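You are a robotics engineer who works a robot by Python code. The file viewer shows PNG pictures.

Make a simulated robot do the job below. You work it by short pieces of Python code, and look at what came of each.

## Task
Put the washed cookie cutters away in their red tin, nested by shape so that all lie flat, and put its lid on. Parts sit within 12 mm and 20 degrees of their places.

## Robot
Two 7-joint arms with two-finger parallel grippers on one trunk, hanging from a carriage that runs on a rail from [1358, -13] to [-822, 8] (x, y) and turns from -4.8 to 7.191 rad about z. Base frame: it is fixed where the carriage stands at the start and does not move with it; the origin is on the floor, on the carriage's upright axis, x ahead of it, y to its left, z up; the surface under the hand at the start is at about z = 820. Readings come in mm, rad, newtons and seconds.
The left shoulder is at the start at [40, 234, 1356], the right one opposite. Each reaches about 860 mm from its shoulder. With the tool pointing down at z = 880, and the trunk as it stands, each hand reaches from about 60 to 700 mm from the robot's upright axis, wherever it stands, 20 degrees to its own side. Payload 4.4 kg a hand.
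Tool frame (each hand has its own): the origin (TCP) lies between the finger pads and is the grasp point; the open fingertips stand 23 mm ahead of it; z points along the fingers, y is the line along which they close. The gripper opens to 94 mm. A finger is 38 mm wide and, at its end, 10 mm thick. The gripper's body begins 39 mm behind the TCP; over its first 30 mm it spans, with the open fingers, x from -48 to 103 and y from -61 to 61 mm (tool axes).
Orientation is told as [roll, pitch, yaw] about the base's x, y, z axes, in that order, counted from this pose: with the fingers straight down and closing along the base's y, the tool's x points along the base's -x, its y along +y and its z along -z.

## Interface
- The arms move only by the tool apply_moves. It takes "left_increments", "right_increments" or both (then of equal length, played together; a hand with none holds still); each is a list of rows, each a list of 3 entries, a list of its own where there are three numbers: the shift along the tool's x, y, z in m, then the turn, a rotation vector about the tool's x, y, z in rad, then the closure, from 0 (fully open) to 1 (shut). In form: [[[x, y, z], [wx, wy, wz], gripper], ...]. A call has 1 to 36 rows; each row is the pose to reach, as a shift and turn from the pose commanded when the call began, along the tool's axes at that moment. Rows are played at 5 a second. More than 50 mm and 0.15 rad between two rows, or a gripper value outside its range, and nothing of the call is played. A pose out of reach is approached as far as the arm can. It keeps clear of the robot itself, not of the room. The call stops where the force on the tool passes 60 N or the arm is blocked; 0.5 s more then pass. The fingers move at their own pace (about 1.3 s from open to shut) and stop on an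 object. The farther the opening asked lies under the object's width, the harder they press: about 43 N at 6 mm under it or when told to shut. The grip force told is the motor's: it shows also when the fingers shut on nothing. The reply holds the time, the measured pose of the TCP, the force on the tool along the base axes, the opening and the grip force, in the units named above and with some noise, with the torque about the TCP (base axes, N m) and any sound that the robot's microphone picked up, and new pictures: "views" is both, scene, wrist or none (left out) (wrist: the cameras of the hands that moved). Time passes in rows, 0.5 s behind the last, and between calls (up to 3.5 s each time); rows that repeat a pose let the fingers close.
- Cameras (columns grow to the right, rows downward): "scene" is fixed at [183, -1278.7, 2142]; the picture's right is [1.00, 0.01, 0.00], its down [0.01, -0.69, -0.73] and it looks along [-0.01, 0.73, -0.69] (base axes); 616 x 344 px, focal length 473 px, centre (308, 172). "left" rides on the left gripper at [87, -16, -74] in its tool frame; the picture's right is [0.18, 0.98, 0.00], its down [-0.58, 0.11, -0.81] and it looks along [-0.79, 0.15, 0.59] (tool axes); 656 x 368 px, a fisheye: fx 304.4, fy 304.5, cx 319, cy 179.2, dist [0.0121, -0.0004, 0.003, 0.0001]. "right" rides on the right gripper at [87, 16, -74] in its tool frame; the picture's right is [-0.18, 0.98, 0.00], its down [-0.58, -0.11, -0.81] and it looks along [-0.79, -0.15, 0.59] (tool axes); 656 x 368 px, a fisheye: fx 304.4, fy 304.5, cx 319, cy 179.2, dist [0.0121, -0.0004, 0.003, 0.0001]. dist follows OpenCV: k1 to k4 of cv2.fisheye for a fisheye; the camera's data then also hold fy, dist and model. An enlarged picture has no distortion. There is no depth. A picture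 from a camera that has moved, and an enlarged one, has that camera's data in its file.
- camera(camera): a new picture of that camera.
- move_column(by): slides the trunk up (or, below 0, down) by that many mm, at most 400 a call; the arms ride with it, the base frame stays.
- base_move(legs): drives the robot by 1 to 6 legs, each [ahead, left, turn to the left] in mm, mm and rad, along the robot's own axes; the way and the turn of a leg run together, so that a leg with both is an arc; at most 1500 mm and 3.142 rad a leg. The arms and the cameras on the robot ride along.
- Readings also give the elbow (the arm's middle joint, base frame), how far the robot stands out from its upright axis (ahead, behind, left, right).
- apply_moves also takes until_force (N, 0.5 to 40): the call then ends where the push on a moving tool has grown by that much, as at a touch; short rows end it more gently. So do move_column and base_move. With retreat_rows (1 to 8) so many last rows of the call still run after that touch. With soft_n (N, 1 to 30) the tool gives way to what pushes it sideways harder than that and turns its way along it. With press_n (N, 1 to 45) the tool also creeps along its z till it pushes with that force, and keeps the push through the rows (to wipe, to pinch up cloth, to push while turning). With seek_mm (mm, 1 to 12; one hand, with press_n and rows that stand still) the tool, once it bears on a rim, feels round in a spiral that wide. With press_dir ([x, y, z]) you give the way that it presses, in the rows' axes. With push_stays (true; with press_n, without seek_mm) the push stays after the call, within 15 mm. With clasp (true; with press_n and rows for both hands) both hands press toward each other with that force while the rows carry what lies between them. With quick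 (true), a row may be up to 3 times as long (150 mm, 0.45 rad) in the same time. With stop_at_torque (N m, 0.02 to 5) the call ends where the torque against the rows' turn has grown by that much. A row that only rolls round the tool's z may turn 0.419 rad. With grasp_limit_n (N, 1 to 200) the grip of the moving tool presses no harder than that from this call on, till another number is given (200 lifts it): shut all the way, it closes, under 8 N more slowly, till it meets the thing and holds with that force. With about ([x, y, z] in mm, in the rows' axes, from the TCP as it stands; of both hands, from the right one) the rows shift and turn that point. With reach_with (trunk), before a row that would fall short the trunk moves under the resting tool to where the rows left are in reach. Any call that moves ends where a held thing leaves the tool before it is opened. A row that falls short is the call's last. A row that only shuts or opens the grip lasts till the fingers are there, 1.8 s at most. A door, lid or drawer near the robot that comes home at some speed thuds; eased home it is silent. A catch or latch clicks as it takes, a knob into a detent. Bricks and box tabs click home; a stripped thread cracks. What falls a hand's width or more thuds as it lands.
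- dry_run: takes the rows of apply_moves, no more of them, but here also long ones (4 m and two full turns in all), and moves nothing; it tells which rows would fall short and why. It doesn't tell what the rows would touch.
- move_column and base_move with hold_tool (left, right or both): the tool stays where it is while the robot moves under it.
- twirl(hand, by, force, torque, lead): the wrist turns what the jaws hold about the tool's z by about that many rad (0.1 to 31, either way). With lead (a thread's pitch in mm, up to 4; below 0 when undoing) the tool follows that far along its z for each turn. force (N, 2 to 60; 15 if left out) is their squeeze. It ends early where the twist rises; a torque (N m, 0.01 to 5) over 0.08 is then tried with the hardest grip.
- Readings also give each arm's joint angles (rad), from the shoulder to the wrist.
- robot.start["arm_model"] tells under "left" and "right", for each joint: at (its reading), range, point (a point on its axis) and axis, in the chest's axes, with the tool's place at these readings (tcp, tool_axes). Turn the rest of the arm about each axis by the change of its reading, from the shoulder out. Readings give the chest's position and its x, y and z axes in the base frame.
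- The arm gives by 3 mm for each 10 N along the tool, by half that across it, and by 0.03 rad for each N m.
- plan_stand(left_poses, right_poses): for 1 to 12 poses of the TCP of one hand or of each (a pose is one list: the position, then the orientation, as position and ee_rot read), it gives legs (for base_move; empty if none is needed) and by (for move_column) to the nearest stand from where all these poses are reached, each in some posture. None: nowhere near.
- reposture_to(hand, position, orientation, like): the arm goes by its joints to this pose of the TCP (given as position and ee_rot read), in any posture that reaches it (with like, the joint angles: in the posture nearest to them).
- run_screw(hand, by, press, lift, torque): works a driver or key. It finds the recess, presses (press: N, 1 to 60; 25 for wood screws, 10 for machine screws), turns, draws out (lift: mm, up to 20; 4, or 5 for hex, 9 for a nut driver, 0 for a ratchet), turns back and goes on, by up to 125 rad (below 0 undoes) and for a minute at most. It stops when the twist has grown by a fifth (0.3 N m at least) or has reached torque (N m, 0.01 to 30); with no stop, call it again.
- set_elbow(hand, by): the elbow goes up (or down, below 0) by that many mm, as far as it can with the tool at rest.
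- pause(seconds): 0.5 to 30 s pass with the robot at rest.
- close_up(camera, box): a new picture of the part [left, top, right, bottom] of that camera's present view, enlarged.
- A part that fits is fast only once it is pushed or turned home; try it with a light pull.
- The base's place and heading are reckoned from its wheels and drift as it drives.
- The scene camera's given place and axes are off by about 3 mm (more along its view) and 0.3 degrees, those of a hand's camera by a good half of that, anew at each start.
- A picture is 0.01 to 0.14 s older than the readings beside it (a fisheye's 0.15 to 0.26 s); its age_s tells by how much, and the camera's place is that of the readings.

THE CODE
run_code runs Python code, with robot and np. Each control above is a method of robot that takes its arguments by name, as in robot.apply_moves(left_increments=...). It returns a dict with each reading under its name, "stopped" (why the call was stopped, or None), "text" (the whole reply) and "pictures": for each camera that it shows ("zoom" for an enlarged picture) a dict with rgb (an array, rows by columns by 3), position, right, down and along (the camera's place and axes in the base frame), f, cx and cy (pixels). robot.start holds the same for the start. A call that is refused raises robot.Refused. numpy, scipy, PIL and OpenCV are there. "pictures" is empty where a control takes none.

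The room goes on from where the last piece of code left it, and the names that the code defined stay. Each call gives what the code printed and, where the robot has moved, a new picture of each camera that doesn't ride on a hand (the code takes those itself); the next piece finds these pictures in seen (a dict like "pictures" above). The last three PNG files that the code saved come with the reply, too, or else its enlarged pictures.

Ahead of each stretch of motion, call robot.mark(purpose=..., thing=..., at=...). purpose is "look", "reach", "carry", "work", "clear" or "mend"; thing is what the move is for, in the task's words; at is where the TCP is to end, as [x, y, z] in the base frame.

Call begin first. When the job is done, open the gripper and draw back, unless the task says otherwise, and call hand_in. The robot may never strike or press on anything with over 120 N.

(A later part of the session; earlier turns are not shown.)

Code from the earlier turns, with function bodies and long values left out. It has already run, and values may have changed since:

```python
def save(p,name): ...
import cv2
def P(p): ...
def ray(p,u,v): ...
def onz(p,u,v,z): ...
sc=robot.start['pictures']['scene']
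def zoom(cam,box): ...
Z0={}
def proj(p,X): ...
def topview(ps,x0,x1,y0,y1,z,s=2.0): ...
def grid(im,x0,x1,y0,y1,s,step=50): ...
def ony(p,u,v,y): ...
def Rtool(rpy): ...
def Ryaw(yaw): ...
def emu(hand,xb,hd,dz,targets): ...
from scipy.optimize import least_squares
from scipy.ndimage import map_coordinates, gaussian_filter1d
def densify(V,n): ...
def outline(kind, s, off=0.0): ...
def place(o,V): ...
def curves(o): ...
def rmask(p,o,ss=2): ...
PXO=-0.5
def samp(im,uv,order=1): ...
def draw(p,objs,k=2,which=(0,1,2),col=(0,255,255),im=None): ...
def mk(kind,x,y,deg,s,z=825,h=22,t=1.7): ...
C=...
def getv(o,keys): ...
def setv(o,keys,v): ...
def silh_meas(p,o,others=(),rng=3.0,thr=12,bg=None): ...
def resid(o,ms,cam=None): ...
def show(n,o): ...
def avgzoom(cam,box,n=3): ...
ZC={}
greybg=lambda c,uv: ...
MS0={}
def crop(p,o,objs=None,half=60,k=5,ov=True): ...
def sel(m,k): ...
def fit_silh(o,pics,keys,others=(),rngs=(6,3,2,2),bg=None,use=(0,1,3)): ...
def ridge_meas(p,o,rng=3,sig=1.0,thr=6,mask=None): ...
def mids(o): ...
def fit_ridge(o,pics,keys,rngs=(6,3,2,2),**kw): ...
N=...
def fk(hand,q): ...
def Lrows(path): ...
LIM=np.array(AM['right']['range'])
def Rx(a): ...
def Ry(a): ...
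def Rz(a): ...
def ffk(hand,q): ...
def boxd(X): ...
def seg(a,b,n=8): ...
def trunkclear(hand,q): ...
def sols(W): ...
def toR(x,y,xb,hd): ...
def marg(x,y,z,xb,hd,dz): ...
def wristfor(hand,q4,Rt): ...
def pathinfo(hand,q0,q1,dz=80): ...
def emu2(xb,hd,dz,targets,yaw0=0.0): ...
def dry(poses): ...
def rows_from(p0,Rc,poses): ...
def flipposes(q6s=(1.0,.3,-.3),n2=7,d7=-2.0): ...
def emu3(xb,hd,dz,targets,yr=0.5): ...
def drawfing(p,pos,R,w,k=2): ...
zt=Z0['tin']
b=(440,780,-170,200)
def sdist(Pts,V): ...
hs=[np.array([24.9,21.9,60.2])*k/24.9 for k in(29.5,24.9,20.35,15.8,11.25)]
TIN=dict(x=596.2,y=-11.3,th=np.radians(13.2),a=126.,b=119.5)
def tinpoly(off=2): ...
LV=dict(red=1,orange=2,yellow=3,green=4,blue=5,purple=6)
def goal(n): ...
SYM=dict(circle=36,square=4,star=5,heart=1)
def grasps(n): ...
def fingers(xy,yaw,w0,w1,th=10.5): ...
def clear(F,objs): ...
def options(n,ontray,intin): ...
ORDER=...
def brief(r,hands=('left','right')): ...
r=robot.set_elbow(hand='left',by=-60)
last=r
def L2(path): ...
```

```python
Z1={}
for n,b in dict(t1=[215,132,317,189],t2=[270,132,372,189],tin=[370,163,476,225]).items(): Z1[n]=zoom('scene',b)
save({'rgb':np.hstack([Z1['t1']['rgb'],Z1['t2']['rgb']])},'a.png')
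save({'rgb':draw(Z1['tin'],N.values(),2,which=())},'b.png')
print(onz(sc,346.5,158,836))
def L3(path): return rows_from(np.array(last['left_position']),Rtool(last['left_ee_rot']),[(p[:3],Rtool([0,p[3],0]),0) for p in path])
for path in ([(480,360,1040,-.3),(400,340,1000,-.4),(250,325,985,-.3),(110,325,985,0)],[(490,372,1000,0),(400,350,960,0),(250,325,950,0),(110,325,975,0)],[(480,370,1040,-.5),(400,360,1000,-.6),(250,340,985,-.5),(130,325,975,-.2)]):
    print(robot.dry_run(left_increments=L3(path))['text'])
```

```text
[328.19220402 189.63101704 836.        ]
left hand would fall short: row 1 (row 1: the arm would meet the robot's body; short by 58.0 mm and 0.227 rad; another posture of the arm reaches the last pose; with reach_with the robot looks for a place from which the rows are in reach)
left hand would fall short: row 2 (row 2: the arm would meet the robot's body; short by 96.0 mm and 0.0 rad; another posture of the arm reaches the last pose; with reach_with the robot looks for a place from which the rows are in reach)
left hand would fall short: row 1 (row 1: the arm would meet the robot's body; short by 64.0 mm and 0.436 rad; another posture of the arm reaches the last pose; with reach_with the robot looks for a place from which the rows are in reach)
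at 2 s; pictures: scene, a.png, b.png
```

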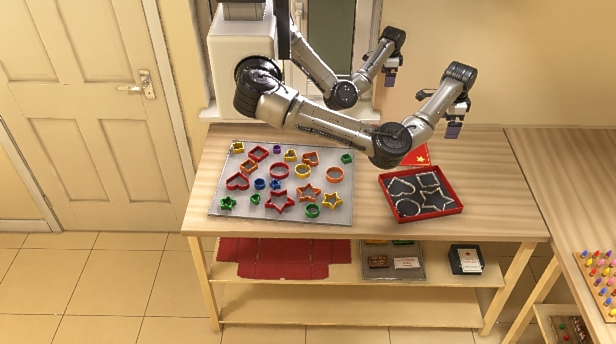

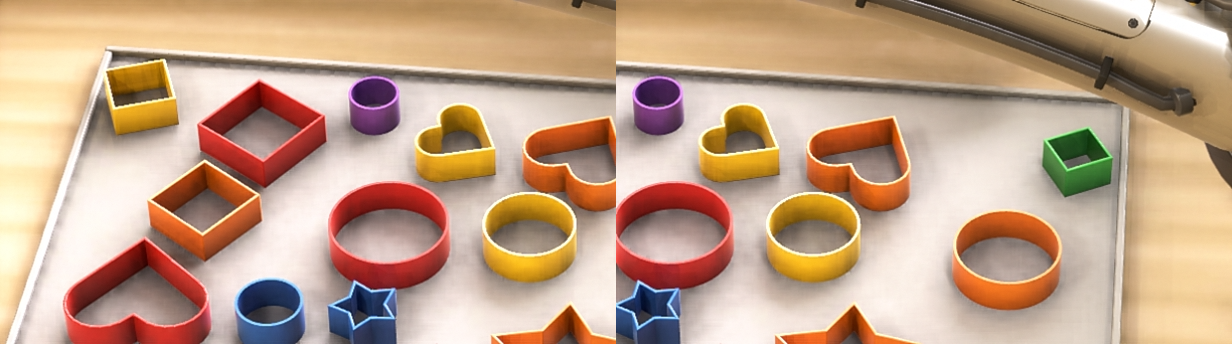

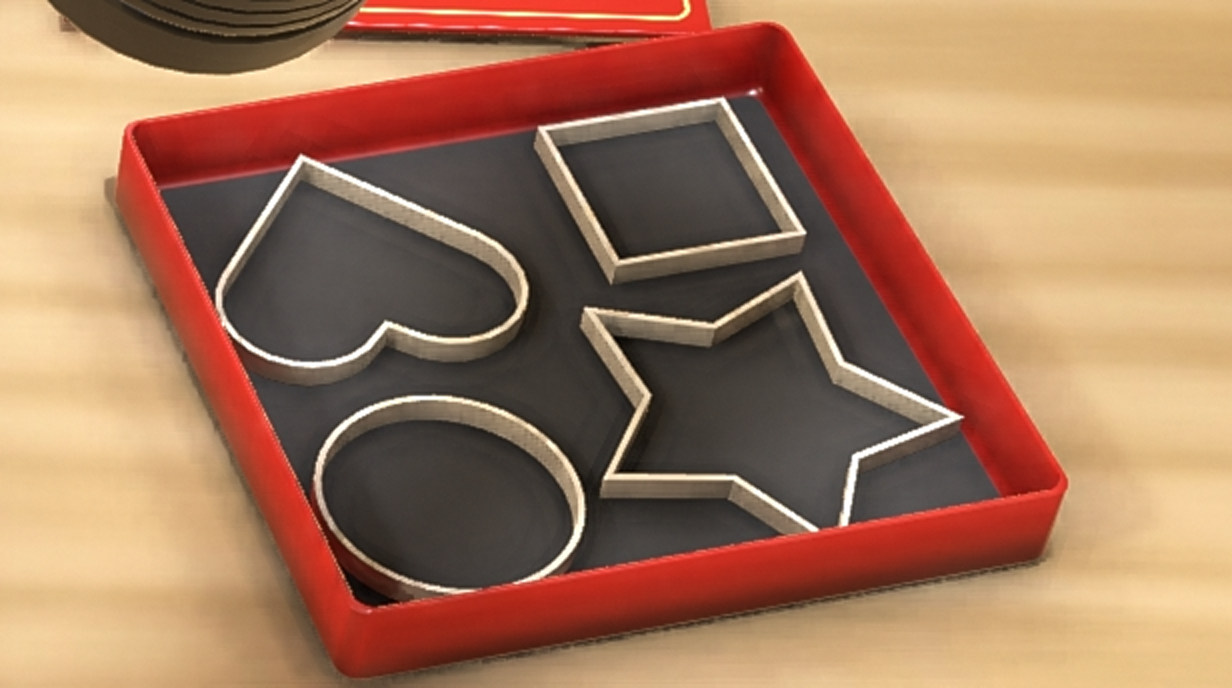

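```python
for path in ([(490,375,1000,0),(400,375,960,0),(300,360,960,0),(200,335,965,0),(110,325,980,0)],
             [(500,375,1000,0),(440,375,950,0),(300,360,950,0),(200,335,965,0),(110,325,980,0)],
             [(520,375,1060,-.3),(500,375,1000,-.5),(400,365,980,-.5),(250,340,975,-.3),(110,325,980,0)],
             [(500,378,1040,0),(470,378,990,0),(400,378,970,0),(300,370,970,0),(200,345,970,0),(110,325,980,0)],
             [(480,378,1070,0),(400,378,1010,0),(300,370,990,0),(200,345,980,0),(110,325,980,0)]):
    print(robot.dry_run(left_increments=L3(path))['text'][:140])
```

```text
left hand would fall short: row 2 (row 2: the arm would meet the robot's body; short by 72.0 mm and 0.0 rad; another posture of the arm reac
every row is in reach
left hand would fall short: row 1 (row 1: the arm would meet the robot's body; short by 10.0 mm and 0.052 rad; another posture of the arm re
left hand would fall short: row 3 (row 3: the arm would meet the robot's body; short by 69.0 mm and 0.0 rad; another posture of the arm reac
left hand would fall short: row 2 (row 2: the arm would meet the robot's body; short by 75.0 mm and 0.0 rad; another posture of the arm reac
at 2 s; pictures: scene
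```

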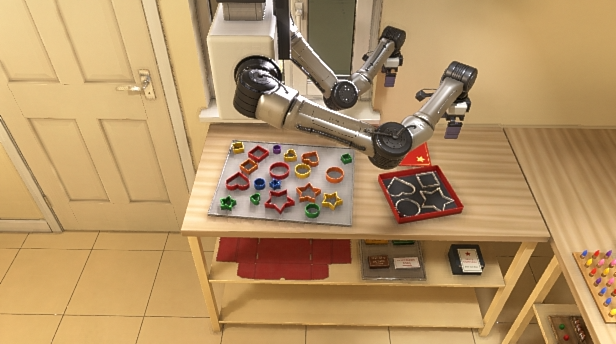

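```python
def upd(r):
    global last
    last=r; return r
def cur(hand='right'): return np.array(last[hand+'_position'],float),Rtool(last[hand+'_ee_rot'])
def smoothpath(W,rad):
    # W: n x k waypoints (xyz + angles); corners rounded by rad[i] mm
    W=np.asarray(W,float); out=[W[0]]
    for i in range(1,len(W)-1):
        a,b,c=W[i-1],W[i],W[i+1]; la=np.linalg.norm((a-b)[:3])+1e-6; lc=np.linalg.norm((c-b)[:3])+1e-6
        r=rad[i-1] if hasattr(rad,'__len__') else rad; ra,rc=(r if hasattr(r,'__len__') else (r,r))
        A=b+(a-b)*min(ra/la,1 if i==1 else .5); Cc=b+(c-b)*min(rc/lc,1 if i==len(W)-2 else .5)
        for t in np.linspace(0,1,12): out.append((1-t)**2*A+2*t*(1-t)*b+t*t*Cc)
    out.append(W[-1]); return np.array(out)
def timed(Pth,vmax=46.,acc=14.,v0=4.,v1=3.):
    d=np.diff(Pth,axis=0); ds=np.maximum(np.linalg.norm(d[:,:3],axis=1),np.linalg.norm(d[:,3:6],axis=1)*46/.138)+1e-6
    s=np.r_[0,np.cumsum(ds)]; L=s[-1]; g=np.linspace(0,L,400)
    v=np.minimum(vmax,np.minimum(np.sqrt(v0**2+2*acc*g),np.sqrt(v1**2+2*acc*.7*(L-g))))
    t=np.r_[0,np.cumsum(np.diff(g)/((v[1:]+v[:-1])/2))]; n=max(1,int(np.ceil(t[-1])))
    sg=np.interp(np.arange(1,n+1)/n*t[-1],t,g)
    return np.stack([np.interp(sg,s,Pth[:,k]) for k in range(Pth.shape[1])],1)
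def mkrows(hand,way,rad=40,grip=None,yaw0=None,**kw):
    # way: list of [x,y,z,roll,pitch,yaw]; grip: closure or function of (fraction,row)
    p,R=cur(hand); e=np.array(last[hand+'_ee_rot'],float)
    if yaw0 is not None: e[2]+=2*np.pi*np.round((yaw0-e[2])/(2*np.pi))
    Q=timed(smoothpath([np.r_[p,e]]+[np.array(w,float) for w in way],rad),**kw)
    return rows_from(p,R,[(q[:3],Rtool(q[3:6]),grip((i+1)/len(Q),q) if callable(grip) else grip) for i,q in enumerate(Q)]),Q
rows,Q=mkrows('left',[[502,375,995,0,0,0],[440,375,945,0,0,0],[300,360,950,0,0,0],[200,335,965,0,0,0],[110,325,980,0,0,0]],rad=20,grip=0)
t=robot.dry_run(left_increments=rows)['text']; print(len(rows),t)
if 'every' in t:
    robot.mark(purpose='clear',thing='left arm, out of the way of the turn to the cookie cutters',at=[110,325,980])
    brief(upd(robot.apply_moves(left_increments=rows)))
```

```text
15 left hand would fall short: row 5 (row 5: the arm would meet the robot's body; short by 11.0 mm and 0.0 rad; another posture of the arm reaches the last pose; with reach_with the robot looks for a place from which the rows are in reach)
at 2 s; pictures: scene
```

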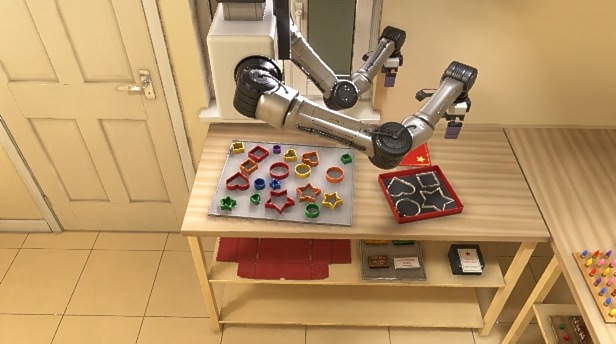

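```python
for w in ([[500,377,965],[440,377,935],[300,360,945]],[[505,378,950],[420,378,930],[300,360,945]],[[490,380,940],[380,378,930],[300,360,945]]):
    rows,Q=mkrows('left',[a+[0,0,0] for a in w+[[200,335,965],[110,325,980]]],rad=25,grip=0)
    t=robot.dry_run(left_increments=rows)['text']; print(len(rows),t[:150])
    if 'every' in t:
        robot.mark(purpose='clear',thing='left arm, out of the way of the turn to the cookie cutters',at=[110,325,980])
        brief(upd(robot.apply_moves(left_increments=rows))); break
```

```text
16 left hand would fall short: row 6 (row 6: the arm would meet the robot's body; short by 22.0 mm and 0.0 rad; another posture of the arm reaches the la
16 left hand would fall short: row 6 (row 6: the arm would meet the robot's body; short by 19.0 mm and 0.0 rad; another posture of the arm reaches the la
16 left hand would fall short: row 6 (row 6: the arm would meet the robot's body; short by 18.0 mm and 0.0 rad; another posture of the arm reaches the la
at 2 s; pictures: scene
```

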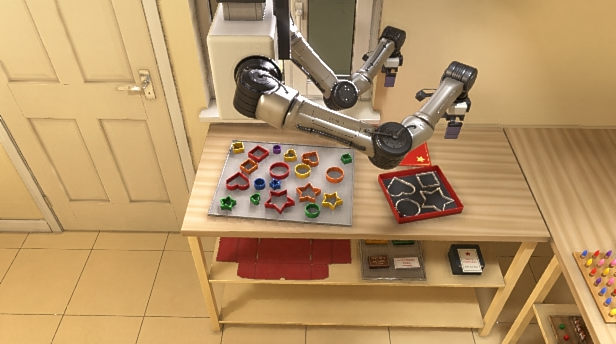

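```python
best=None
for vm in (46,38,32,28):
  for w in ([[502,375,995],[440,375,945],[300,360,950]],[[500,376,1010],[450,376,955],[300,362,950]]):
    rows,Q=mkrows('left',[a+[0,0,0] for a in w+[[200,335,965],[110,325,980]]],rad=20,grip=0,vmax=vm)
    t=robot.dry_run(left_increments=rows)['text']
    import re
    sh=0 if 'every' in t else float(re.search(r'short by ([\d.]+) mm',t).group(1))+50*t.split('(')[0].count(',')
    print(vm,len(rows),sh)
    if best is None or sh<best[0]: best=(sh,rows)
robot.mark(purpose='clear',thing='left arm, out of the way of the turn to the cookie cutters',at=[110,325,980])
brief(upd(robot.apply_moves(left_increments=best[1])))
```

```text
46 15 11.0
46 15 41.0
38 17 12.0
38 17 11.0
32 19 21.0
32 19 30.0
28 21 0
28 21 0
t 7.0 stopped None | base [1.4, 2.4, -0.003] chest [0.3, -0.5, 1430.9]
  left [109.7, 323.6, 980.3] [-0.001, -0.002, 0.0] F [0.4, -0.3, -0.5] w 93.8 g 0.1 q [-0.73, -0.159, 0.436, 2.412, 0.178, -1.682, -0.41] elb [-185.1, 188.2, 1136.6]
  right [612.9, -102.7, 1242.5] [0.0, 0.0, 0.001] F [-0.7, 0.6, -1.7] w 93.9 g 0.1 q [1.278, 0.34, -1.145, 1.34, -1.923, 1.81, -2.244] elb [391.3, -334.8, 1337.7]
at 7 s; pictures: scene
```

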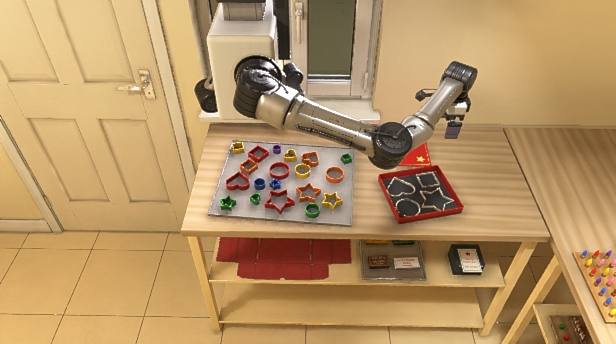

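```python
XB,HD=-85,np.radians(67)
tp=np.r_[toR(445,-20,XB,HD),1050]; ty=np.radians(5)-HD; qR=np.array(last['right_joint angles'])
cands=[]
for q4 in sols(tp+[0,0,162-1431]):
    for q in wristfor('right',q4,Ryaw(ty)):
        if q[5]<0 and (q>LIM[:,0]).all() and (q<LIM[:,1]).all(): cands.append(q)
for q in cands[::4]:
    E=ffk('right',q)[2][2]; print(q.round(2),E.round(),(Rz(HD)@E+[XB,0,1431]).round(),round(trunkclear('right',q)))
```

```text
[-0.73  0.62  0.6   2.21  0.83 -1.69  1.06] [-136. -466. -238.] [ 290. -308. 1193.] 99
[ 0.51 -0.21  1.5   2.21 -0.58 -1.98 -0.66] [ 225. -188. -324.] [ 176.  134. 1107.] 11
[ 0.75 -0.2   1.7   2.21 -0.74 -1.82 -0.88] [ 291. -190. -276.] [ 204.  193. 1155.] 15
[ 0.99 -0.15  1.9   2.21 -0.87 -1.62 -1.07] [ 347. -210. -215.] [ 243.  237. 1216.] 28
[ 1.23 -0.03  2.1   2.21 -0.97 -1.38 -1.25] [ 388. -249. -140.] [ 296.  260. 1291.] 45
[ 1.43  0.1   2.25  2.21 -1.02 -1.16 -1.4 ] [ 403. -297.  -73.] [ 346.  255. 1358.] 60
[ 1.57  0.23  2.35  2.21 -1.03 -0.98 -1.53] [ 400. -340.  -23.] [ 384.  235. 1408.] 72
[ 1.73  0.39  2.45  2.21 -1.01 -0.76 -1.7 ] [ 378. -396.   29.] [ 428.  193. 1460.] 86
at 7 s; pictures: none, as the robot has not moved
```

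```python
def fam(x,y,z,yaw):
    out=[]
    for q4 in sols(np.r_[toR(x,y,XB,HD),z+162-1431]):
        for q in wristfor('right',q4,Ryaw(yaw-HD)):
            if q[5]<0 and (q[:6]>LIM[:6,0]).all() and (q[:6]<LIM[:6,1]).all() and q[2]<1.3 and trunkclear('right',q)>0: out.append(q)
    return out
for t in ((445,-20,1050,.1),(460,-20,1020,.1),(657,-38,900,1.),(62,-58,900,1.4),(260,-56,900,1.4),(-128,247,880,1.8),(-130,-72,880,1.8)):
    f=fam(*t); print(t)
    for q in f[::max(1,len(f)//6)]:
        E=ffk('right',q)[2][2]; print('  ',q.round(2),(Rz(HD)@E+[XB,0,1431]).round(),round(trunkclear('right',q)))
```

```text
(445, -20, 1050, 0.1)
   [-0.73  0.62  0.6   2.21  0.83 -1.69  1.05] [ 290. -308. 1193.] 99
   [-0.61  0.48  0.65  2.21  0.74 -1.83  0.91] [ 257. -281. 1152.] 86
   [-0.52  0.38  0.7   2.21  0.64 -1.92  0.79] [ 233. -252. 1123.] 76
   [-0.44  0.29  0.75  2.21  0.55 -2.    0.67] [ 213. -223. 1102.] 66
(460, -20, 1020, 0.1)
   [-0.8   0.76  0.5   2.11  0.88 -1.48  1.13] [ 328. -315. 1230.] 112
   [-0.7   0.62  0.55  2.11  0.8  -1.62  1.  ] [ 293. -301. 1187.] 99
   [-0.61  0.51  0.6   2.11  0.72 -1.73  0.89] [ 265. -281. 1155.] 89
   [-0.54  0.41  0.65  2.11  0.64 -1.81  0.79] [ 242. -258. 1130.] 79
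   [-0.46  0.33  0.7   2.11  0.56 -1.88  0.69] [ 223. -233. 1109.] 71
   [-0.4   0.26  0.75  2.11  0.48 -1.93  0.59] [ 207. -208. 1093.] 63
   [-0.33  0.19  0.8   2.11  0.4  -1.97  0.49] [ 195. -182. 1081.] 56
(657, -38, 900, 1.0)
   [ 1.14  1.25 -2.5   1.1   2.53 -0.4  -0.56] [ 512.  -86. 1351.] 141
   [ 0.76  1.32 -1.9   1.1   2.1  -0.52 -0.33] [ 504. -124. 1337.] 143
   [ 0.33  1.33 -1.3   1.1   1.85 -0.62 -0.25] [ 493. -150. 1321.] 143
   [-0.05  1.26 -0.7   1.1   1.61 -0.77 -0.21] [ 475. -176. 1295.] 141
   [-0.27  1.05 -0.1   1.1   1.25 -1.02 -0.26] [ 437. -199. 1241.] 132
   [-0.15  0.69  0.5   1.1   0.69 -1.37 -0.51] [ 370. -166. 1150.] 106
   [ 0.2   0.39  1.1   1.1  -0.   -1.53 -0.97] [ 333.  -48. 1105.] 77
(62, -58, 900, 1.4)
   [ 0.65  0.46 -2.5   2.19  0.08 -1.42  2.13] [ 356.   61. 1141.] 84
   [ 0.35  0.69 -2.1   2.19 -0.01 -1.44  1.74] [ 380.  -57. 1137.] 105
   [ 0.01  0.77 -1.7   2.19 -0.08 -1.42  1.44] [ 366. -149. 1141.] 113
   [-0.33  0.75 -1.3   2.19 -0.14 -1.39  1.17] [ 329. -226. 1150.] 111
   [-0.65  0.63 -0.9   2.19 -0.19 -1.34  0.85] [ 260. -296. 1166.] 100
   [-0.94  0.32 -0.5   2.19 -0.24 -1.24  0.39] [ 135. -347. 1195.] 70
(260, -56, 900, 1.4)
   [ 0.87  1.09 -2.5   2.17  0.   -0.9   1.72] [ 495.  -62. 1290.] 134
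   [ 0.48  1.22 -2.    2.17  0.1  -0.91  1.43] [ 485. -133. 1287.] 140
   [ 0.06  1.25 -1.5   2.17  0.15 -0.93  1.22] [ 468. -180. 1282.] 141
   [-0.37  1.2  -1.    2.17  0.21 -0.96  1.02] [ 442. -226. 1275.] 139
   [-0.74  1.02 -0.5   2.17  0.27 -1.03  0.7 ] [ 386. -287. 1257.] 130
   [-0.92  0.5  -0.    2.17  0.32 -1.21  0.06] [ 219. -347. 1206.] 89
(-128, 247, 880, 1.8)
   [ 1.1  -0.38 -2.45  1.46  1.1  -0.9   1.57] [ 117.  276. 1256.] 7
   [ 0.92 -0.21 -2.2   1.46  0.92 -1.13  1.4 ] [ 159.  240. 1198.] 19
   [ 0.72 -0.1  -1.95  1.46  0.73 -1.31  1.22] [ 176.  189. 1147.] 25
   [ 0.52 -0.05 -1.7   1.46  0.53 -1.46  1.02] [ 171.  132. 1106.] 25
   [ 0.31 -0.05 -1.45  1.46  0.31 -1.55  0.81] [ 147.   74. 1078.] 21
   [ 0.11 -0.1  -1.2   1.46  0.07 -1.6   0.57] [ 105.   19. 1065.] 15
(-130, -72, 880, 1.8)
   [ 0.46 -0.12 -2.5   1.83  0.36 -1.52  1.93] [ 144.  100. 1088.] 14
   [ 0.23  0.11 -2.2   1.83  0.12 -1.61  1.57] [ 1.880e+02 -1.000e+00  1.061e+03] 47
   [-0.02  0.24 -1.9   1.83 -0.1  -1.61  1.26] [ 196.  -96. 1061.] 61
   [-0.28  0.29 -1.6   1.83 -0.29 -1.55  0.97] [ 177. -180. 1078.] 66
   [-0.54  0.26 -1.3   1.83 -0.46 -1.45  0.71] [ 136. -250. 1110.] 63
   [-0.8   0.15 -1.    1.83 -0.6  -1.29  0.44] [  73. -301. 1157.] 51
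   [-1.03 -0.06 -0.7   1.83 -0.72 -1.07  0.13] [ -14. -321. 1220.] 20
at 7 s; pictures: none, as the robot has not moved
```

```python
qT=fam(460,-20,1020,.1)[0]; info=pathinfo('right',qR,qT,75); print(info)
tp=ffk('right',qT)[0]+[0,0,1431]
if info[:,10].min()>950 and info[:,11].min()>10:
    robot.mark(purpose='reach',thing='stand for the cookie cutters and the red tin',at=[float(a) for a in tp])
    r=robot.reposture_to(hand='right',position=[float(a) for a in tp],orientation=[0,0,float(.1-HD)],like=[float(a) for a in qT]); brief(upd(r)); print(r['stands out'])
```

```text
[[ 613 -101 1244  391 -332 1339  613 -101 1406  -40 1220   80    0]
 [ 582  -48 1211  362 -350 1275  598 -136 1346   15 1160   81   33]
 [ 567  -31 1221  320 -368 1219  576 -177 1290   12 1168   83   65]
 [ 575  -64 1239  268 -386 1174  545 -224 1238  -31 1189   85   90]
 [ 591 -143 1236  209 -404 1141  504 -273 1193  -98 1145   89  105]
 [ 591 -247 1200  145 -422 1123  455 -324 1158 -219 1117   93  105]
 [ 560 -351 1139   80 -440 1119  400 -373 1136 -285 1034   97   91]
 [ 494 -434 1074   17 -457 1129  342 -418 1127 -351  974  101   71]
 [ 402 -487 1025  -40 -473 1152  286 -456 1134 -401  972  105   48]
 [ 298 -509 1005  -90 -489 1187  235 -487 1153 -390  969  108   24]
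 [ 195 -509 1020 -129 -504 1230  195 -509 1182 -390  997  112    0]]
t 12.1 stopped None | base [1.4, 2.4, -0.003] chest [0.5, -0.5, 1431.1]
  left [111.5, 323.1, 979.5] [-0.001, 0.0, 0.0] F [0.0, -0.2, -0.4] w 93.8 g 0.0 q [-0.73, -0.159, 0.436, 2.41, 0.176, -1.682, -0.41] elb [-185.1, 188.2, 1136.6]
  right [195.6, -509.5, 1018.5] [0.003, 0.001, -1.069] F [0.5, -0.2, 0.4] w 93.9 g 0.1 q [-0.796, 0.75, 0.504, 2.108, 0.871, -1.492, 1.114] elb [-128.3, -500.1, 1227.1]
[276.0, 266.0, 385.0, 585.0]
at 12 s; pictures: scene
```

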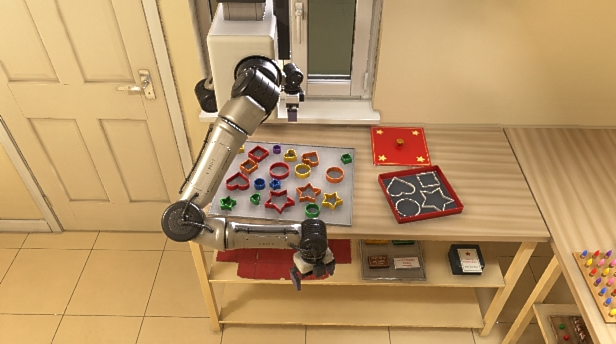

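```python
Z2={}
for n,b in dict(lid=[350,118,452,175],tin=[370,163,476,225]).items(): Z2[n]=zoom('scene',b)
save({'rgb':draw(Z2['lid'],[],2)},'a.png')
C['square_green']=mk('square',328,190,33,[17.6],t=1.5)
for n in ['square_green','heart_yellow','heart_orange','circle_purple']:
    ZC[n]=Z1['t2']
    C[n],MS0[n],e=fit_silh(C[n],[ZC[n]],['x','y']+(['th'] if 'circle' not in n else []),[],bg=greybg,rngs=(6,3,2,2)); show(n,C[n]); print(e)
save({'rgb':draw(Z1['t2'],C.values(),2,which=(0,1))},'b.png')
for n,o in N.items():
    keys=['x','y']+(['th'] if o['kind']!='circle' else [])+['s%d'%i for i in range(len(o['s']))]
    N[n],ms,e=fit_ridge(o,[Z2['tin']],keys,thr=15); show(n,N[n]); print(e,len(ms[0]['uv']))
ORDER=['star_red','star_orange','star_yellow','star_green','star_blue']+['circle_'+c for c in LV]+['square_'+c for c in list(LV)[:4]]+['heart_'+c for c in list(LV)[:4]]
GR={}
for i,n in enumerate(ORDER):
    op=options(n,ORDER[i:],ORDER[:i])
    sc_=lambda r:min(r['c0'],10)+min(r['c1'],10)*1.5-abs(r['y0']-1.4)*2-abs(r['y0']+r['d']-1.1)*2-abs(r['d'])
    op.sort(key=sc_,reverse=True); GR[n]=op[0]
    g=GR[n]; o=C[n]; k=goal(n); a=place(o,g['xy'][None])[0]; b=place(dict(k,th=o['th']+g['d']),g['xy'][None])[0]
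    tg=[(620,0,930,1.0),(*a,915,g['y0']),(*a,862,g['y0']),(*a,915,g['y0']),(*b,915,g['y0']+g['d']),(*b,858,g['y0']+g['d'])]
    rows=rows_from(*cur(),[([*toR(x,y,XB,HD),z],Ryaw(yaw-HD),0) for x,y,z,yaw in tg])
    print(n,' | '.join('y0 %.0f y1 %.0f w %.0f c %.1f %.1f'%(np.degrees(r['y0']),np.degrees(r['y0']+r['d']),r['w'],r['c0'],r['c1']) for r in op[:2]),robot.dry_run(right_increments=rows)['text'][:130])
```

```text
square_green   x 327.3 y 183.7 th 23.8 s [17.6] z 825.0 h 22.00 t 1.50 0.2481593674050352
heart_yellow   x 90.6 y 201.0 th -30.7 s [15.8 13.9 38.2] z 825.0 h 22.00 t 1.50 0.30118512789186735
heart_orange   x 176.9 y 174.6 th 59.1 s [20.35 17.9  49.2 ] z 825.0 h 22.00 t 1.50 0.35165491566231943
circle_purple  x 36.5 y 239.4 th 0.0 s [17.4] z 825.0 h 22.00 t 1.50 0.16879479597895883
circle         x 545.0 y -81.3 th 0.0 s [45.05] z 822.0 h 10.00 t 2.00 0.1171748412784952 95
square         x 646.0 y 70.8 th 13.2 s [35.98] z 822.0 h 10.00 t 2.00 0.07367269265480525 96
star           x 657.0 y -38.6 th -4.9 s [69.18 38.68] z 822.0 h 10.00 t 2.00 0.11362090707149429 116
heart          x 531.3 y 12.7 th 103.2 s [29.74 26.04 71.7 ] z 822.0 h 10.00 t 2.00 0.11284116653183773 120
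star_red y0 79 y1 85 w 10 c 16.9 64.4 | y0 43 y1 49 w 10 c 38.3 21.1 every row is in reach
star_orange y0 67 y1 49 w 87 c 7.9 25.2 | y0 -5 y1 49 w 87 c 11.4 25.2 every row is in reach
star_yellow y0 82 y1 85 w 73 c 18.1 12.1 | y0 46 y1 49 w 73 c 45.3 29.1 every row is in reach
star_green y0 65 y1 49 w 59 c 43.8 32.0 | y0 101 y1 85 w 59 c 35.7 20.4 every row is in reach
star_blue y0 93 y1 49 w 44 c 0.3 36.0 | y0 57 y1 85 w 44 c 0.4 28.8 every row is in reach
circle_red y0 50 y1 50 w 81 c 12.6 6.2 | y0 40 y1 50 w 81 c 21.2 6.2 every row is in reach
circle_orange y0 80 y1 50 w 71 c 42.8 9.9 | y0 70 y1 50 w 71 c 40.3 9.9 every row is in reach
circle_yellow y0 80 y1 60 w 63 c 26.2 12.2 | y0 80 y1 70 w 63 c 26.2 9.9 every row is in reach
circle_green y0 80 y1 70 w 53 c 99.0 13.7 | y0 80 y1 60 w 53 c 99.0 15.5 every row is in reach
circle_blue y0 30 y1 60 w 44 c 11.3 18.8 | y0 30 y1 50 w 44 c 11.3 20.7 every row is in reach
circle_purple y0 70 y1 70 w 35 c 10.1 21.5 | y0 70 y1 60 w 35 c 10.1 22.3 every row is in reach
square_red y0 52 y1 103 w 62 c 14.8 11.5 | y0 142 y1 103 w 62 c 7.8 11.5 every row is in reach
square_orange y0 49 y1 103 w 54 c 35.7 16.0 | y0 139 y1 103 w 54 c 9.8 16.0 every row is in reach
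square_yellow y0 106 y1 103 w 44 c 99.0 20.5 | y0 16 y1 13 w 44 c 99.0 12.7 every row is in reach
square_green y0 114 y1 103 w 35 c 99.0 25.1 | y0 24 y1 13 w 35 c 99.0 17.3 every row is in reach
heart_red y0 48 y1 60 w 82 c 39.6 11.5 | y0 228 y1 240 w 82 c 39.6 11.5 every row is in reach
heart_orange y0 16 y1 60 w 67 c 42.6 13.1 | y0 196 y1 240 w 67 c 42.6 13.1 every row is in reach
heart_yellow y0 12 y1 146 w 52 c 99.0 14.7 | y0 106 y1 240 w 52 c 99.0 14.7 every row is in reach
heart_green y0 130 y1 60 w 37 c 99.0 16.3 | y0 36 y1 -34 w 37 c 99.0 16.3 every row is in reach
at 12 s; pictures: scene, a.png, b.png
```

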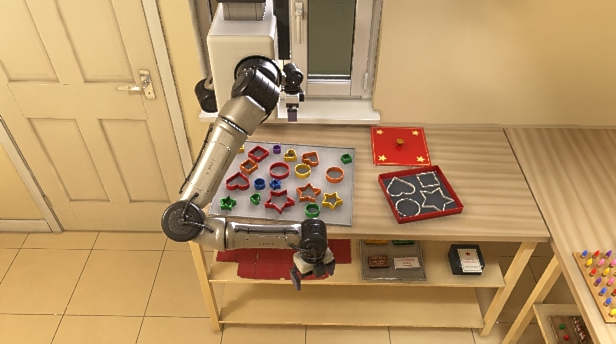

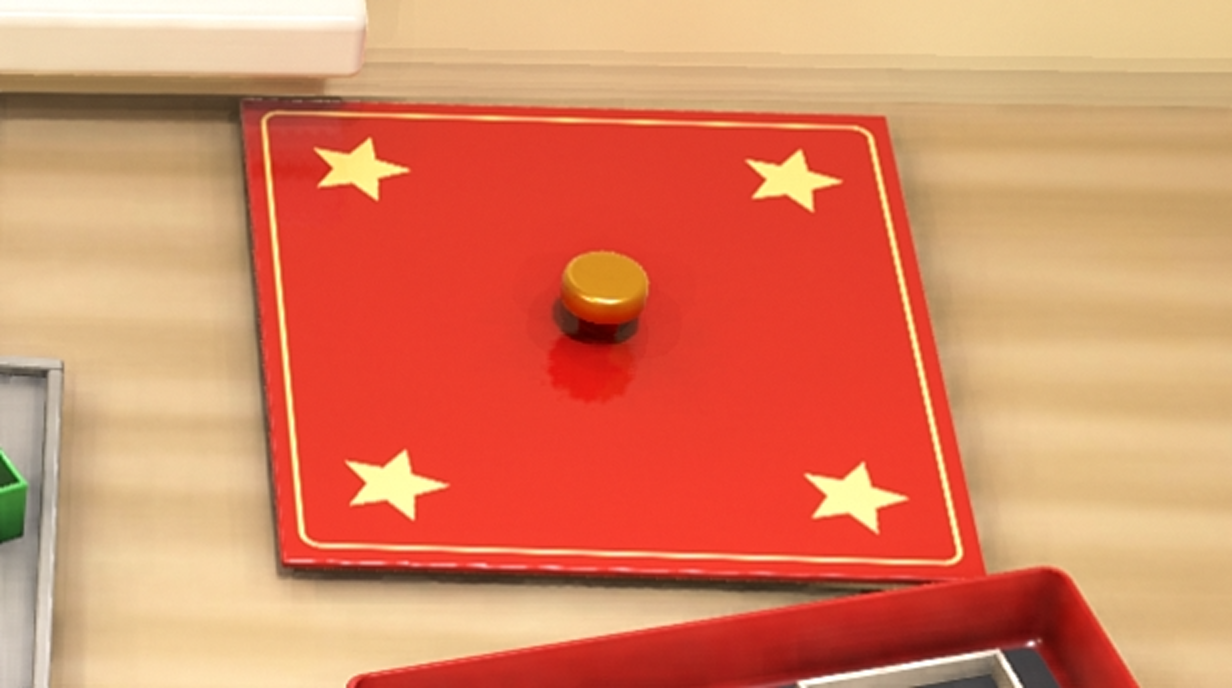

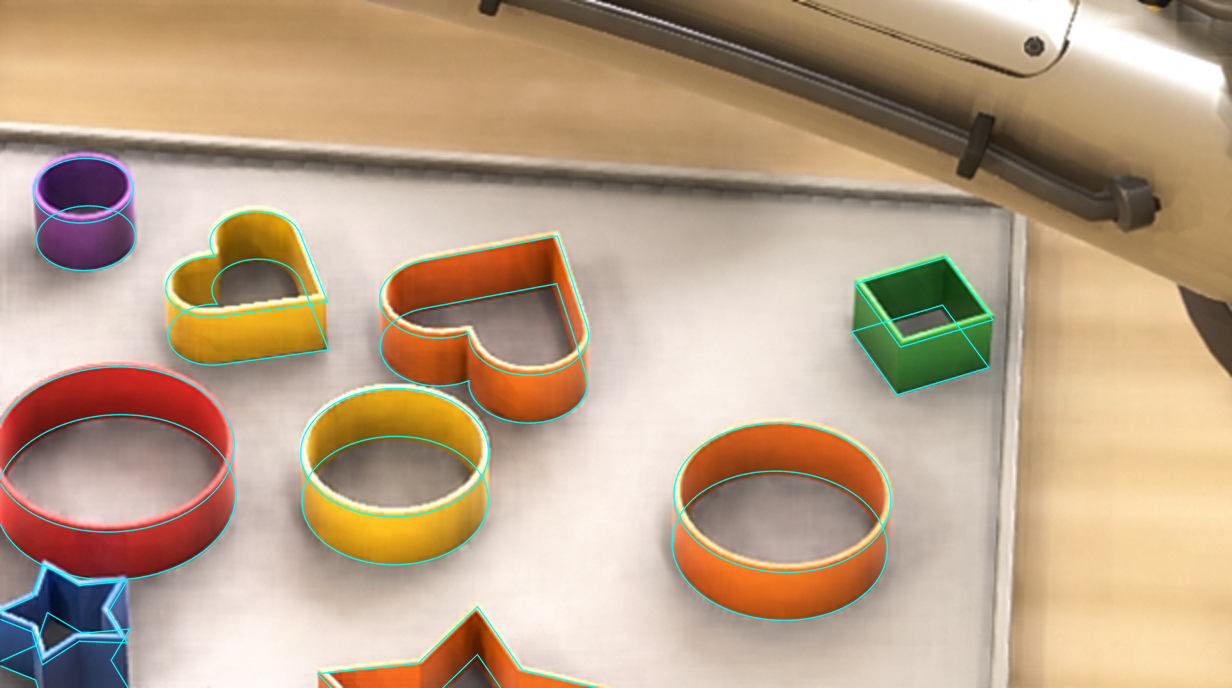

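```python
robot.mark(purpose='reach',thing='stand for the cookie cutters and the red tin',at=[460,-20,1020])
r=robot.base_move(legs=[[-86,0,0],[0,0,float(HD)]]); brief(upd(r)); print(r['stands out'],r['chest axes'])
h=robot.camera(camera='right')['pictures']['right']; save({'rgb':draw(h,N.values(),2,which=(0,))},'a.png'); print(P(h))
```

```text
t 16.0 stopped None | base [-83.1, 0.7, 1.17] chest [-85.6, 0.2, 1431.6]
  left [-340.5, 228.8, 978.6] [-0.002, 0.002, 1.171] F [0.2, -0.5, 0.5] w 93.8 g 0.0 q [-0.73, -0.159, 0.436, 2.41, 0.178, -1.682, -0.41] elb [-331.0, -97.0, 1134.3]
  right [460.0, -18.0, 1020.5] [0.002, 0.0, 0.105] F [0.4, 0.0, 0.0] w 93.9 g 0.0 q [-0.796, 0.75, 0.503, 2.108, 0.869, -1.492, 1.112] elb [325.2, -311.7, 1226.9]
[276.0, 266.0, 385.0, 585.0] [[0.3889, 0.9213, 0.0], [-0.9213, 0.3889, 0.0], [0.0, 0.0, 1.0]]
{'position': array([ 372.1,  -12.4, 1095.3]), 'right': array([7.930e-02, 9.969e-01, 6.000e-04]), 'down': array([ 0.5892, -0.0474,  0.8066]), 'along': array([ 0.8041, -0.0636, -0.591 ]), 'f': 304.4, 'cx': 319.0, 'cy': 179.2, 'fy': 304.5, 'dist': array([ 0.0121, -0.0004,  0.003 ,  0.0001]), 'model': 'fisheye', 'age_s': 0.171}
at 16 s; pictures: scene, a.png
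```

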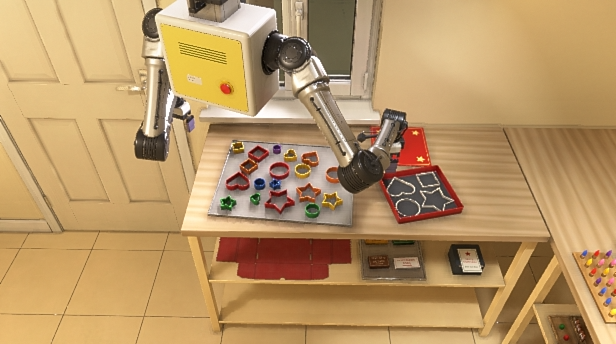

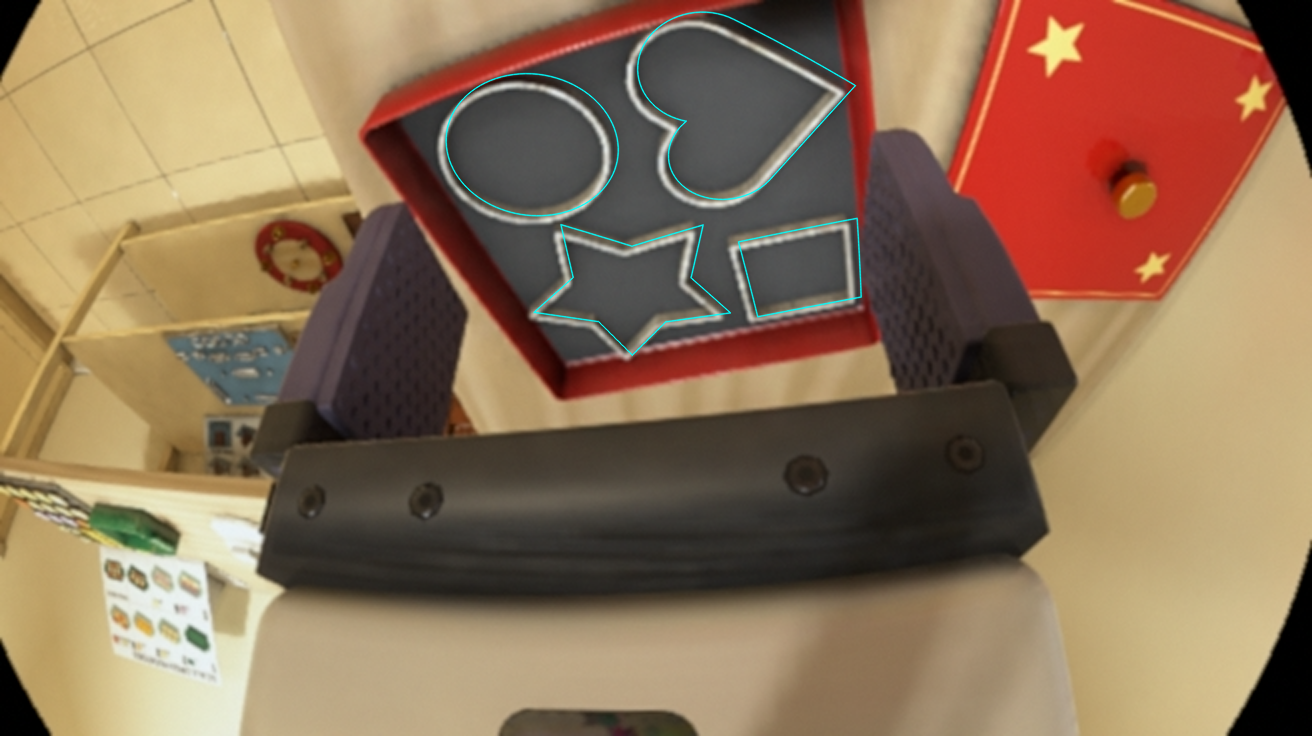

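```python
for i in range(3):
    r=robot.camera(camera='right'); print(r.keys(),P(r['pictures']['right'])['position'],P(r['pictures']['right'])['along'])
def hbox(h,X,pad=8,lim=(656,368)):
    uv=proj(h,X.reshape(-1,3)); lo=np.maximum(uv.min(0)-pad,0); hi=np.minimum(uv.max(0)+pad,lim); return [lo[0],lo[1],hi[0],hi[1]]
H0={}
for n,o in N.items():
    H0[n]=zoom('right',hbox(h,np.array(curves(o)),12)); print(n,H0[n]['rgb'].shape,H0[n]['f'],H0[n]['position'],H0[n]['along'])
def tile(ims,nc=2):
    Hh=max(i.shape[0] for i in ims); Ww=max(i.shape[1] for i in ims); ims=[cv2.copyMakeBorder(i,0,Hh-i.shape[0],0,Ww-i.shape[1],0) for i in ims]
    while len(ims)%nc: ims.append(ims[0]*0)
    return {'rgb':np.vstack([np.hstack(ims[i:i+nc]) for i in range(0,len(ims),nc)])}
save(tile([draw(H0[n],[N[n]],1,which=(0,)) for n in N]),'a.png')
```

```text
dict_keys(['stopped', 'text', 'taken', 'pictures']) [ 372.1  -12.4 1095.3] [ 0.8041 -0.0636 -0.591 ]
dict_keys(['stopped', 'text', 'taken', 'pictures']) [ 372.1  -12.4 1095.3] [ 0.8041 -0.0636 -0.591 ]
dict_keys(['stopped', 'text', 'taken', 'pictures']) [ 372.1  -12.4 1095.3] [ 0.8041 -0.0636 -0.591 ]
circle (656, 656, 3) 1578.8 [ 372.1  -12.4 1095.3] [ 0.8041 -0.0636 -0.591 ]
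square (656, 656, 3) 2065.1 [ 372.1  -12.4 1095.3] [ 0.8041 -0.0636 -0.591 ]
star (656, 656, 3) 1573.8 [ 372.1  -12.4 1095.3] [ 0.8041 -0.0636 -0.591 ]
heart (656, 656, 3) 1260.3 [ 372.1  -12.4 1095.3] [ 0.8041 -0.0636 -0.591 ]
at 16 s; pictures: a.png
```

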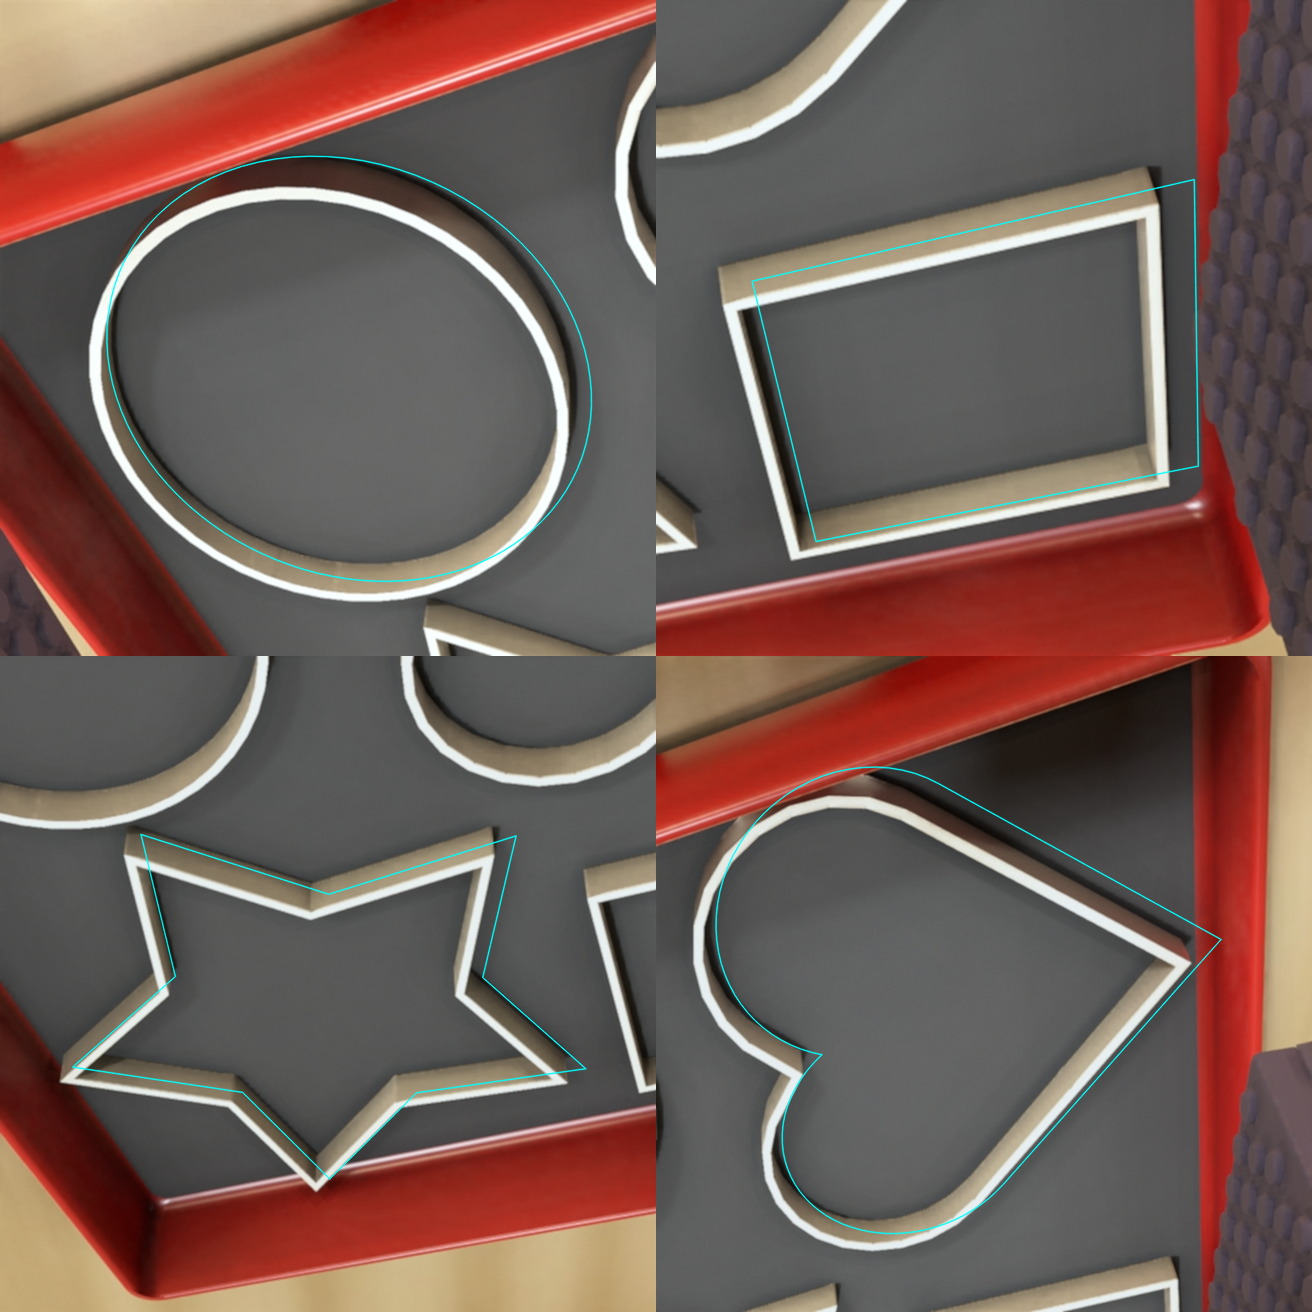

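```python
def centre3(o):
    c=curves(o); X=(c[0]+c[2])/2; M=(X+np.roll(X,-1,0))/2; tg=np.roll(X,-1,0)-X; tg/=np.linalg.norm(tg,axis=1,keepdims=True)
    up=c[0][0]-c[1][0]; up/=np.linalg.norm(up); return M,np.cross(tg,up)
def band_meas(p,o,rng,feat=None,thr=25,mask=None):
    im=np.asarray(p['rgb']).astype(np.float32); H,W=im.shape[:2]; M,n=centre3(o); t=o['t']; st=.1
    ds=np.arange(-rng-2.5,rng+2.51,st); uv=proj(p,M[:,None]+n[:,None]*ds[None,:,None])+PXO
    pr=samp(im,uv); f=pr.min(-1) if feat is None else feat(pr)
    g=gaussian_filter1d(f,1.5,axis=1,order=1)*3.76; k=int(round(t/2/st))
    a=np.roll(g,k,1); b=-np.roll(g,-k,1)
    from scipy.ndimage import maximum_filter1d
    s=np.minimum(maximum_filter1d(a,5,1),maximum_filter1d(b,5,1))+.01*(a+b); s[:,np.abs(ds)>rng]=-99
    j=s.argmax(1); i=np.arange(len(j)); e=[]
    for sg in(1,-1):
        w=(j-sg*k)[:,None]+np.arange(-5,6); gv=np.maximum(sg*g[i[:,None],w],0)**3+1e-9; e.append((ds[w]*gv).sum(1)/gv.sum(1))
    d=(e[0]+e[1])/2; U=proj(p,M+n*d[:,None])+PXO
    tg=np.cross(np.array([0,0,1.]),n); T2=proj(p,M+n*d[:,None]+tg*.5)+PXO-U; T2/=np.linalg.norm(T2,axis=1,keepdims=True); nn=np.c_[T2[:,1],-T2[:,0]]
    good=(s[i,j]>thr)&(np.abs(ds[j])<rng-.05)&(U[:,0]>5)&(U[:,0]<W-6)&(U[:,1]>5)&(U[:,1]<H-6)
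    if mask is not None: good&=mask(p,M+n*d[:,None])
    pxmm=np.median(np.linalg.norm(uv[:,-1]-uv[:,0],axis=1))/(ds[-1]-ds[0])
    return dict(p=p,idx=np.c_[np.full(len(i),4),i][good],uv=U[good],n=nn[good],w=1/pxmm,wid=np.median((e[1]-e[0])[good]) if good.any() else 0)
def fit_band(o,pics,keys,rngs=(8,4,2,1,1),**kw):
    for rng in rngs:
        ms=[band_meas(p,o,rng,**kw) for p in pics]
        r=least_squares(lambda v:resid(setv(o,keys,v),ms),getv(o,keys),loss='cauchy',f_scale=max(.1,rng/6),x_scale=[.03 if k=='th' else 1 for k in keys])
        o=setv(o,keys,r.x)
    return o,ms,np.median(np.abs(r.fun))
NH={}
for n,o in N.items():
    o=dict(o,x=o['x']+6,y=o['y']-4)
    NH[n],ms,e=fit_band(o,[H0[n]],['x','y','z']+(['th'] if n!='circle' else [])); show(n,NH[n]); print('e %.3f n %d wid %.2f'%(e,len(ms[0]['uv']),ms[0]['wid']))
o=NH['heart']; s=8; b=(o['x']-70,o['x']+70,o['y']-45,o['y']+80); tv=topview(H0['heart'],*b,o['z']+o['h'],s)
for off in(0,2):
    V=place(o,outline('heart',o['s'],off)); cv2.polylines(tv,[(np.c_[(V[:,0]-b[0])*s,(b[3]-V[:,1])*s]*16).astype(np.int32)],True,(255,0,0),1,cv2.LINE_AA,4)
save({'rgb':tv},'a.png')
```

```text
circle         x 549.6 y -86.3 th 0.0 s [45.05] z 822.5 h 10.00 t 2.00 e 0.036 n 96 wid 2.15
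square         x 650.2 y 66.0 th 13.3 s [35.98] z 822.7 h 10.00 t 2.00 e 0.026 n 96 wid 2.18
star           x 661.9 y -43.2 th -4.7 s [69.18 38.68] z 822.4 h 10.00 t 2.00 e 0.051 n 111 wid 2.30
heart          x 535.7 y 7.6 th 103.3 s [29.74 26.04 71.7 ] z 822.4 h 10.00 t 2.00 e 0.069 n 116 wid 2.23
at 16 s; pictures: a.png
```

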